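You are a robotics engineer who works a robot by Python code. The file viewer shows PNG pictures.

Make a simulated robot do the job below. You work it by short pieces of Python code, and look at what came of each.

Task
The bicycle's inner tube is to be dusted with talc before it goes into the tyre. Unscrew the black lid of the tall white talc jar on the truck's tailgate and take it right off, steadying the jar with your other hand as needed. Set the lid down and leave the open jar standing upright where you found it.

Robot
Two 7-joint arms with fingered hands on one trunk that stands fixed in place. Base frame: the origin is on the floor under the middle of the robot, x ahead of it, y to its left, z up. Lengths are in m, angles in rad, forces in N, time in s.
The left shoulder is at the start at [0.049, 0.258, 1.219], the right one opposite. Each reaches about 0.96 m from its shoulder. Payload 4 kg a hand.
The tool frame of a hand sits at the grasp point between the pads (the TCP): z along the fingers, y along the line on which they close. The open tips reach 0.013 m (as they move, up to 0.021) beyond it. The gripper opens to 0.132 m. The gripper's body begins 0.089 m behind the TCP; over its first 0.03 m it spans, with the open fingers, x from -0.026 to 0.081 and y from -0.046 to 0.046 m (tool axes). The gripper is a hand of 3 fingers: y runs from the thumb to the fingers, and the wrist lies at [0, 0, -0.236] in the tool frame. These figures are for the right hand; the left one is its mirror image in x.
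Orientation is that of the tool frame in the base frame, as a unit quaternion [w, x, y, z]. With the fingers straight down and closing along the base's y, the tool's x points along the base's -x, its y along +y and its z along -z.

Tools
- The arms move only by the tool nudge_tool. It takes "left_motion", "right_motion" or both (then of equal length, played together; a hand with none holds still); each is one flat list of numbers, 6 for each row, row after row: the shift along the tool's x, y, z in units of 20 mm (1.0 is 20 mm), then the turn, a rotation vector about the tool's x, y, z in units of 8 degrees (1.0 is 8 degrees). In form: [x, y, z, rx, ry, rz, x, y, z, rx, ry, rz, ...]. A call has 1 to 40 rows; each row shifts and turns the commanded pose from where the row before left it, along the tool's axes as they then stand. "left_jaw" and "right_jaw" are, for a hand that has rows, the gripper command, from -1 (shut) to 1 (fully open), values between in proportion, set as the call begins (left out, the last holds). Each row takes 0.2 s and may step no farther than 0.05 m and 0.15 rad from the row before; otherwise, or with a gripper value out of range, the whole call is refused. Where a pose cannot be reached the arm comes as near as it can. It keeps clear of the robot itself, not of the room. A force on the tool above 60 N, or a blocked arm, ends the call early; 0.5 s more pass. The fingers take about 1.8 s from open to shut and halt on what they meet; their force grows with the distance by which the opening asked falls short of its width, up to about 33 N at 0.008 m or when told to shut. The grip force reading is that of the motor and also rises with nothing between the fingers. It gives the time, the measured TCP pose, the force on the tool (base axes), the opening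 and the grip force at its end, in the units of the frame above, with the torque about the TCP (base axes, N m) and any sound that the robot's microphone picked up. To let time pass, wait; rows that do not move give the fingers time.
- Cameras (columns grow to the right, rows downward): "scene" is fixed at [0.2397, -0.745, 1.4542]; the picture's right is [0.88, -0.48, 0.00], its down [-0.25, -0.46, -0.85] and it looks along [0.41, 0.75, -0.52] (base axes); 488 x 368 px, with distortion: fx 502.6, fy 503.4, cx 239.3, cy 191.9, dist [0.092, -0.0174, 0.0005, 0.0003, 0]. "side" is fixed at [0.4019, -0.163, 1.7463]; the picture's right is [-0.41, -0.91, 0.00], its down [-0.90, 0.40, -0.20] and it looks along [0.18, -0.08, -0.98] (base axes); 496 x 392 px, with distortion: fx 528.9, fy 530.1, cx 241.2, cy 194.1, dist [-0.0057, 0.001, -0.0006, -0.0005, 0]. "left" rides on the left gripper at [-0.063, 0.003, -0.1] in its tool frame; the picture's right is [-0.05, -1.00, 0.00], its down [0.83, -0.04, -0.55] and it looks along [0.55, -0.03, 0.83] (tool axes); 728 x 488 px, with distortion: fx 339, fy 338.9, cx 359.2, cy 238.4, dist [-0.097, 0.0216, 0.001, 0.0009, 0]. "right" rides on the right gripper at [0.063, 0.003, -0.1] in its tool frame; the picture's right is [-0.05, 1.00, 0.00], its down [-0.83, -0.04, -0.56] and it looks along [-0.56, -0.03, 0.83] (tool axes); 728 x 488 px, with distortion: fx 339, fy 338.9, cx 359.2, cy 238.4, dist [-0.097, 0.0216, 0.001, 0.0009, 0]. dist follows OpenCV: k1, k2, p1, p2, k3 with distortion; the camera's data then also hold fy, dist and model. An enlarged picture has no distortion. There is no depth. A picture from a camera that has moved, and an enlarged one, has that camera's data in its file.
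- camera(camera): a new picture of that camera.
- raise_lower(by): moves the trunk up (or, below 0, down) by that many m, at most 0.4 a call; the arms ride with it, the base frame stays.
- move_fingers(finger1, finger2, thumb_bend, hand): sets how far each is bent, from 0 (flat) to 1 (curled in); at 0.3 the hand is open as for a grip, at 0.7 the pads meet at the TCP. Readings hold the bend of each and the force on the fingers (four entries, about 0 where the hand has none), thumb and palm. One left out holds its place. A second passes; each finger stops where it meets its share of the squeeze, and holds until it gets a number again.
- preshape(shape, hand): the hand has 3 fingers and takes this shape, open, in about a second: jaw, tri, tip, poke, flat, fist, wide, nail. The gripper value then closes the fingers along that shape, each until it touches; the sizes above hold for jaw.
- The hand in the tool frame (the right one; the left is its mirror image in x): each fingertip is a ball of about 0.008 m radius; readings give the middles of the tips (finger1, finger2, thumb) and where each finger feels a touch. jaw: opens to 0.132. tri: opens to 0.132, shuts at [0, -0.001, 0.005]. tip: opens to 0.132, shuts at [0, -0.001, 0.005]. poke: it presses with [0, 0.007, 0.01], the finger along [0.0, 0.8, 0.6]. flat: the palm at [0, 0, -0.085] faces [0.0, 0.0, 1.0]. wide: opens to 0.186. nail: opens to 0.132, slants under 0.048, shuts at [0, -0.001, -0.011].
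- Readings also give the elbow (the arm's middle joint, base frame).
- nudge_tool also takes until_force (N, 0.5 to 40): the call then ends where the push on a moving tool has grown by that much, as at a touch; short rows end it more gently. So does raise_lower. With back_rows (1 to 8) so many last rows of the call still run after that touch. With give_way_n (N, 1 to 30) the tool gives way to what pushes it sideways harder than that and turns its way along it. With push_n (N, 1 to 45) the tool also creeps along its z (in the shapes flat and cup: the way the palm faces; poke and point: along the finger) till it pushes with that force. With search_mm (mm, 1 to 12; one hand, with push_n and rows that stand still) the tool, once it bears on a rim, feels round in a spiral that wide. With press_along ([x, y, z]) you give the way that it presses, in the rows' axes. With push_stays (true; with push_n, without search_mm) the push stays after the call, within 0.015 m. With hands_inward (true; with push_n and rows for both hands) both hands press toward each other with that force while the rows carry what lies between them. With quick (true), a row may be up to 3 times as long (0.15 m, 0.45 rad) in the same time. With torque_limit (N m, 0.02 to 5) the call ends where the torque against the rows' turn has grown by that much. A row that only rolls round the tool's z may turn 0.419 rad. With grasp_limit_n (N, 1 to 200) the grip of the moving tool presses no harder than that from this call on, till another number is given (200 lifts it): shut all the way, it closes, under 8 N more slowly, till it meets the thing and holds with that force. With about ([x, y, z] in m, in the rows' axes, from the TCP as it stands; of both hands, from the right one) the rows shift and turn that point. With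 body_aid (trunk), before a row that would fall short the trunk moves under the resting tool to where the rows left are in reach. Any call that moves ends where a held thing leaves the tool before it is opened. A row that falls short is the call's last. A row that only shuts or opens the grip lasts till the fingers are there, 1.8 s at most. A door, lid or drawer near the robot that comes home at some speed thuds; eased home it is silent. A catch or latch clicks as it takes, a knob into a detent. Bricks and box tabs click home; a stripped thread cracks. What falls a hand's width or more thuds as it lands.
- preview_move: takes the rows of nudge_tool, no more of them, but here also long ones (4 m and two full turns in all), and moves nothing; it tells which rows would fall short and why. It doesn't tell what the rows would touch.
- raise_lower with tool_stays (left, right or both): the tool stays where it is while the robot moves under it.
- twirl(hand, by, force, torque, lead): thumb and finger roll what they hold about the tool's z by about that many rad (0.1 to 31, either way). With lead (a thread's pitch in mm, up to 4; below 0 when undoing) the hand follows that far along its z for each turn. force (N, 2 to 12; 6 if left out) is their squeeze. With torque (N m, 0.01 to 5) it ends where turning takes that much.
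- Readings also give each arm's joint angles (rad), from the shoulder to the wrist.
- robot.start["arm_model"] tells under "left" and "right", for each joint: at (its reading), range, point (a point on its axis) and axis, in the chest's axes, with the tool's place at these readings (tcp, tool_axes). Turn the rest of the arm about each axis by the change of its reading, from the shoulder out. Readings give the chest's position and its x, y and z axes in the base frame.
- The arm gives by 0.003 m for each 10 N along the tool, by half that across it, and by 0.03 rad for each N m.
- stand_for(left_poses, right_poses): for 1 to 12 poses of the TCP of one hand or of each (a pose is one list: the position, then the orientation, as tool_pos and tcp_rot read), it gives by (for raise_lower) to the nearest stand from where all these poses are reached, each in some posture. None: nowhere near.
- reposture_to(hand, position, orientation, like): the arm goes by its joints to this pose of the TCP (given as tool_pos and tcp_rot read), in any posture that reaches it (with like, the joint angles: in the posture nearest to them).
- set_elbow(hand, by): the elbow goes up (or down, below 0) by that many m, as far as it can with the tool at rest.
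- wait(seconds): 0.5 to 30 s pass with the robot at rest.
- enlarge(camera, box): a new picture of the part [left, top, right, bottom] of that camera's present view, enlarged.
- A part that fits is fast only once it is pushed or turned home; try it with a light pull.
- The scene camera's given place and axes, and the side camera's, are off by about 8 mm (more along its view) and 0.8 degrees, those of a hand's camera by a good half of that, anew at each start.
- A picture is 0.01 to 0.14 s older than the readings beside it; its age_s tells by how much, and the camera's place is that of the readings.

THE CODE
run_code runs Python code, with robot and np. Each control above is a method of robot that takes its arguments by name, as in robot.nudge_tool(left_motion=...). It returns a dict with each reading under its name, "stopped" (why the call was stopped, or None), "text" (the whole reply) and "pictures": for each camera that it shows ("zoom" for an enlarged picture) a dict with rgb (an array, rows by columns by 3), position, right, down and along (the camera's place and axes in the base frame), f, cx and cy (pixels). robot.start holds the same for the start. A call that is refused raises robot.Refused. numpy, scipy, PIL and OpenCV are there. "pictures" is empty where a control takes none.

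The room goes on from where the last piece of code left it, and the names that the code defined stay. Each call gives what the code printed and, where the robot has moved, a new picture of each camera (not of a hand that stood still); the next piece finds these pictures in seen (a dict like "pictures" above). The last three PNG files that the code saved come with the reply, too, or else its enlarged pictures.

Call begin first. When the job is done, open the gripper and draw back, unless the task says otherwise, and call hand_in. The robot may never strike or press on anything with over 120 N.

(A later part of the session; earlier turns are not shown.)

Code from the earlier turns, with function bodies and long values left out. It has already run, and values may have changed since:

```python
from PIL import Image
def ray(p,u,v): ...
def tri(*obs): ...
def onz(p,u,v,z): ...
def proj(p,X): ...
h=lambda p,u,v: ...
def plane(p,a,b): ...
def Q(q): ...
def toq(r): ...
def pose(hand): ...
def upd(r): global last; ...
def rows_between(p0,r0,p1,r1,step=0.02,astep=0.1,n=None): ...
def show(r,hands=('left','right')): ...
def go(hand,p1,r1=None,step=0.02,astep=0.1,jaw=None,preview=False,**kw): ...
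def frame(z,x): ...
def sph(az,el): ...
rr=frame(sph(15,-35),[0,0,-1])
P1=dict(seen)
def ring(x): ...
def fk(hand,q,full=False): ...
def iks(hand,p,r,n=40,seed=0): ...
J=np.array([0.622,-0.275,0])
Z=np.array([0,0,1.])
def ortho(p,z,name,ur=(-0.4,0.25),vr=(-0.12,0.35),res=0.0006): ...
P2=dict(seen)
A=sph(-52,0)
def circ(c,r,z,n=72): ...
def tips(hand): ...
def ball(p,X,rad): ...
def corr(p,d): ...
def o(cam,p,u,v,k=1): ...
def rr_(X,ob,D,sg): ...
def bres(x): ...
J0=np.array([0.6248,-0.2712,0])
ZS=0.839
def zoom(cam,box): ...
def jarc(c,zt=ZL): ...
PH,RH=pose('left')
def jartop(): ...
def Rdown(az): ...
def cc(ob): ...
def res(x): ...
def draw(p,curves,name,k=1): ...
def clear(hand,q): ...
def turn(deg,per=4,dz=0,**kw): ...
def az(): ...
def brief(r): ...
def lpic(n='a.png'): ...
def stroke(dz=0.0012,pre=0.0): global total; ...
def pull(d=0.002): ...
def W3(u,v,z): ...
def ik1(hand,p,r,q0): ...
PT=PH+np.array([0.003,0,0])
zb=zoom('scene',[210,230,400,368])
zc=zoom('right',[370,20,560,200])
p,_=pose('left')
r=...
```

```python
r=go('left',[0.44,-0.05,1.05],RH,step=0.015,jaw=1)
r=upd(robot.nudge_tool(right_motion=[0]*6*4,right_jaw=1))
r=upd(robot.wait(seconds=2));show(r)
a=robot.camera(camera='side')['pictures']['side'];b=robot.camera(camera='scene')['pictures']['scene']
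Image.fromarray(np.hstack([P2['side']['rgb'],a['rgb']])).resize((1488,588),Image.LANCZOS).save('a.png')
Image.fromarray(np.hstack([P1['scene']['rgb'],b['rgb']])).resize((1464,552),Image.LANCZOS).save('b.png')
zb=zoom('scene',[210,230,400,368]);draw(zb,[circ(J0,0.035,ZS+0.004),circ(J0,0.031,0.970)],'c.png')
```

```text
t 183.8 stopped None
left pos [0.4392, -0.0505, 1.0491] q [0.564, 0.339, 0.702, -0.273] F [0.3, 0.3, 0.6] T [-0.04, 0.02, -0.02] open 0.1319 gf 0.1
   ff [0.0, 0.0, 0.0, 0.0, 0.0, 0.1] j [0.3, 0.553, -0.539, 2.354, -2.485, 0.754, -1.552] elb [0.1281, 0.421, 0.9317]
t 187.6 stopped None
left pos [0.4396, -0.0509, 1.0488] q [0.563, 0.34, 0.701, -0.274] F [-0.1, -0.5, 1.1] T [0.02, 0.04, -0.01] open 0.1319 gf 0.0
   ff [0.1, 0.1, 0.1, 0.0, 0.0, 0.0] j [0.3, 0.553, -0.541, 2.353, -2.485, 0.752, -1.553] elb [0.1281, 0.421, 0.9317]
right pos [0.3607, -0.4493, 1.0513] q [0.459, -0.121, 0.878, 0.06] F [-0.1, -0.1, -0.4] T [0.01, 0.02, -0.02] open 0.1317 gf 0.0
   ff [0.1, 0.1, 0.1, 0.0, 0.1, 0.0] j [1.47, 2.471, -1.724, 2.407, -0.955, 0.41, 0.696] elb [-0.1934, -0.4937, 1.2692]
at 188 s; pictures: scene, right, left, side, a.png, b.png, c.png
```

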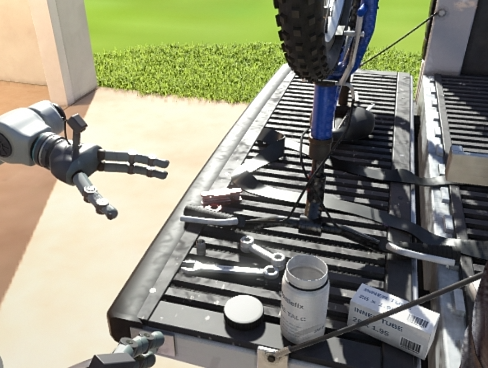

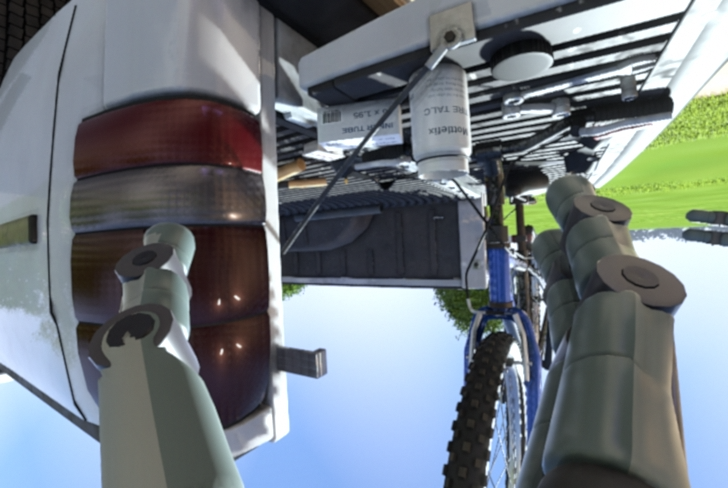

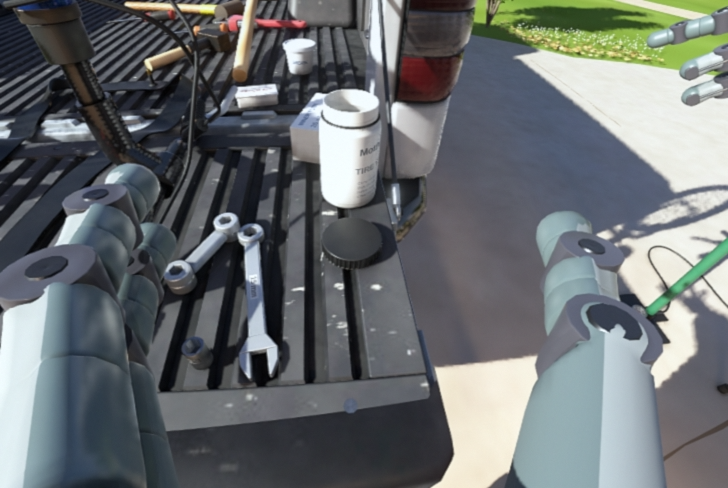

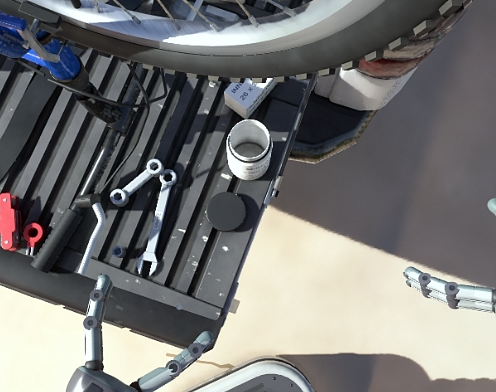

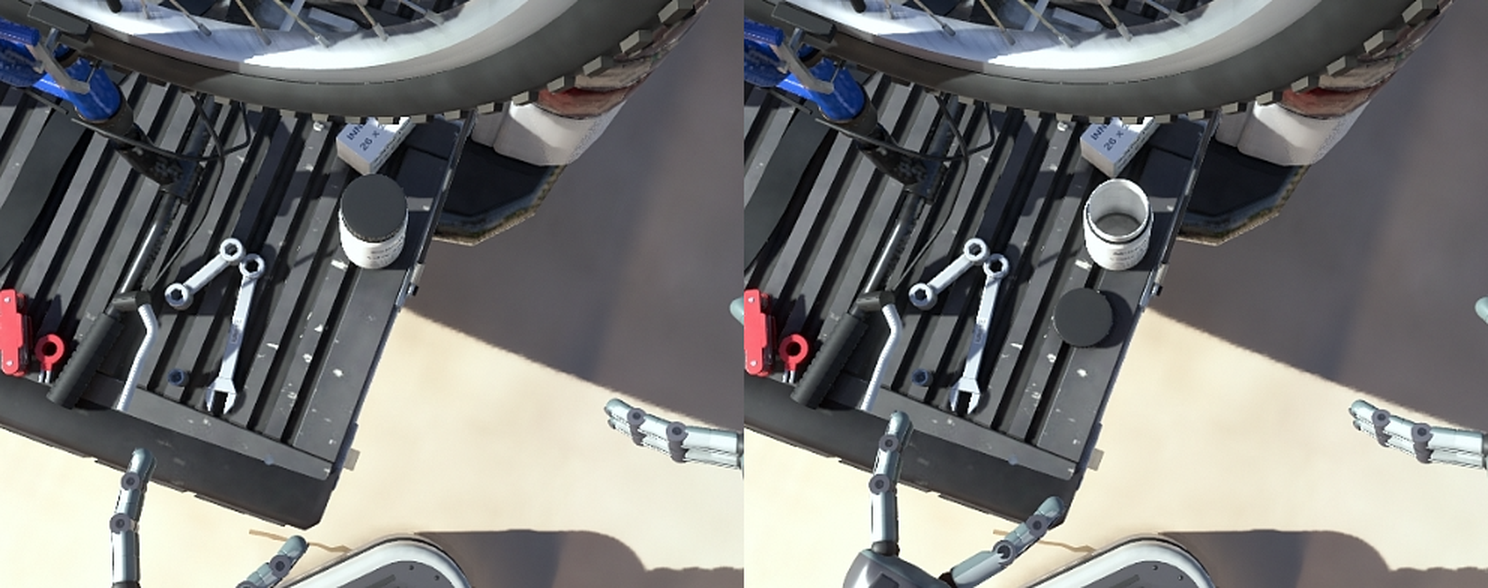

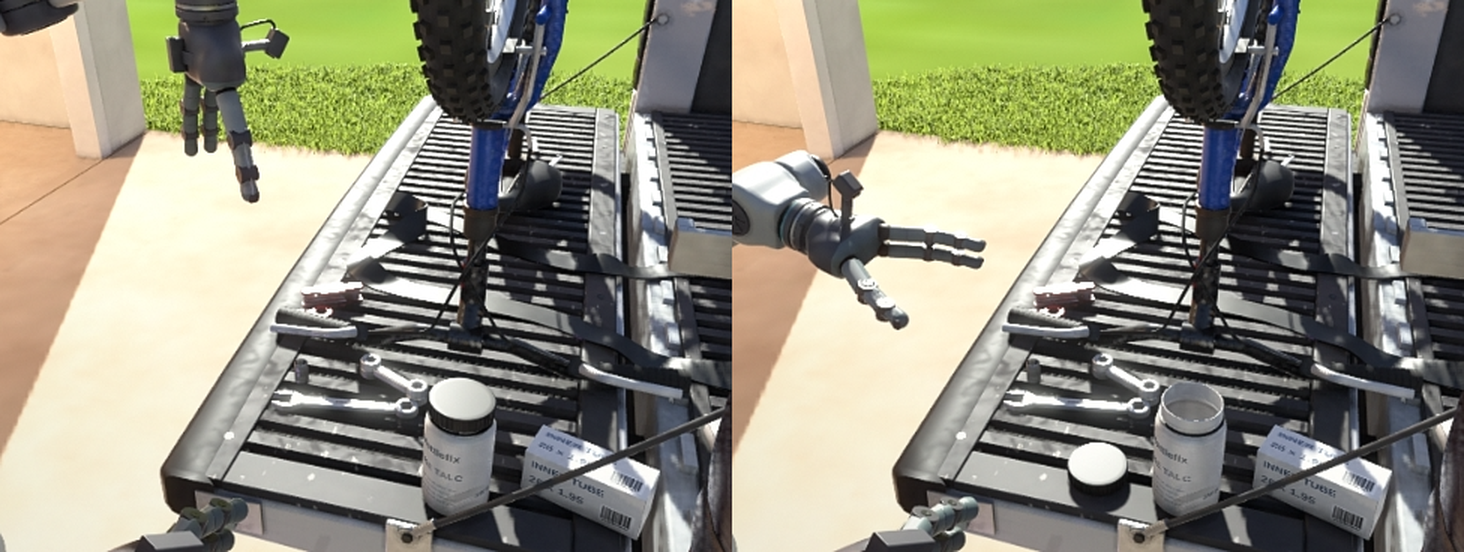

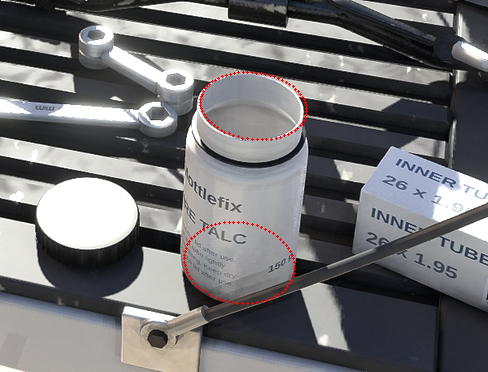

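Request:
hand_in()

```text
Handed in.
```

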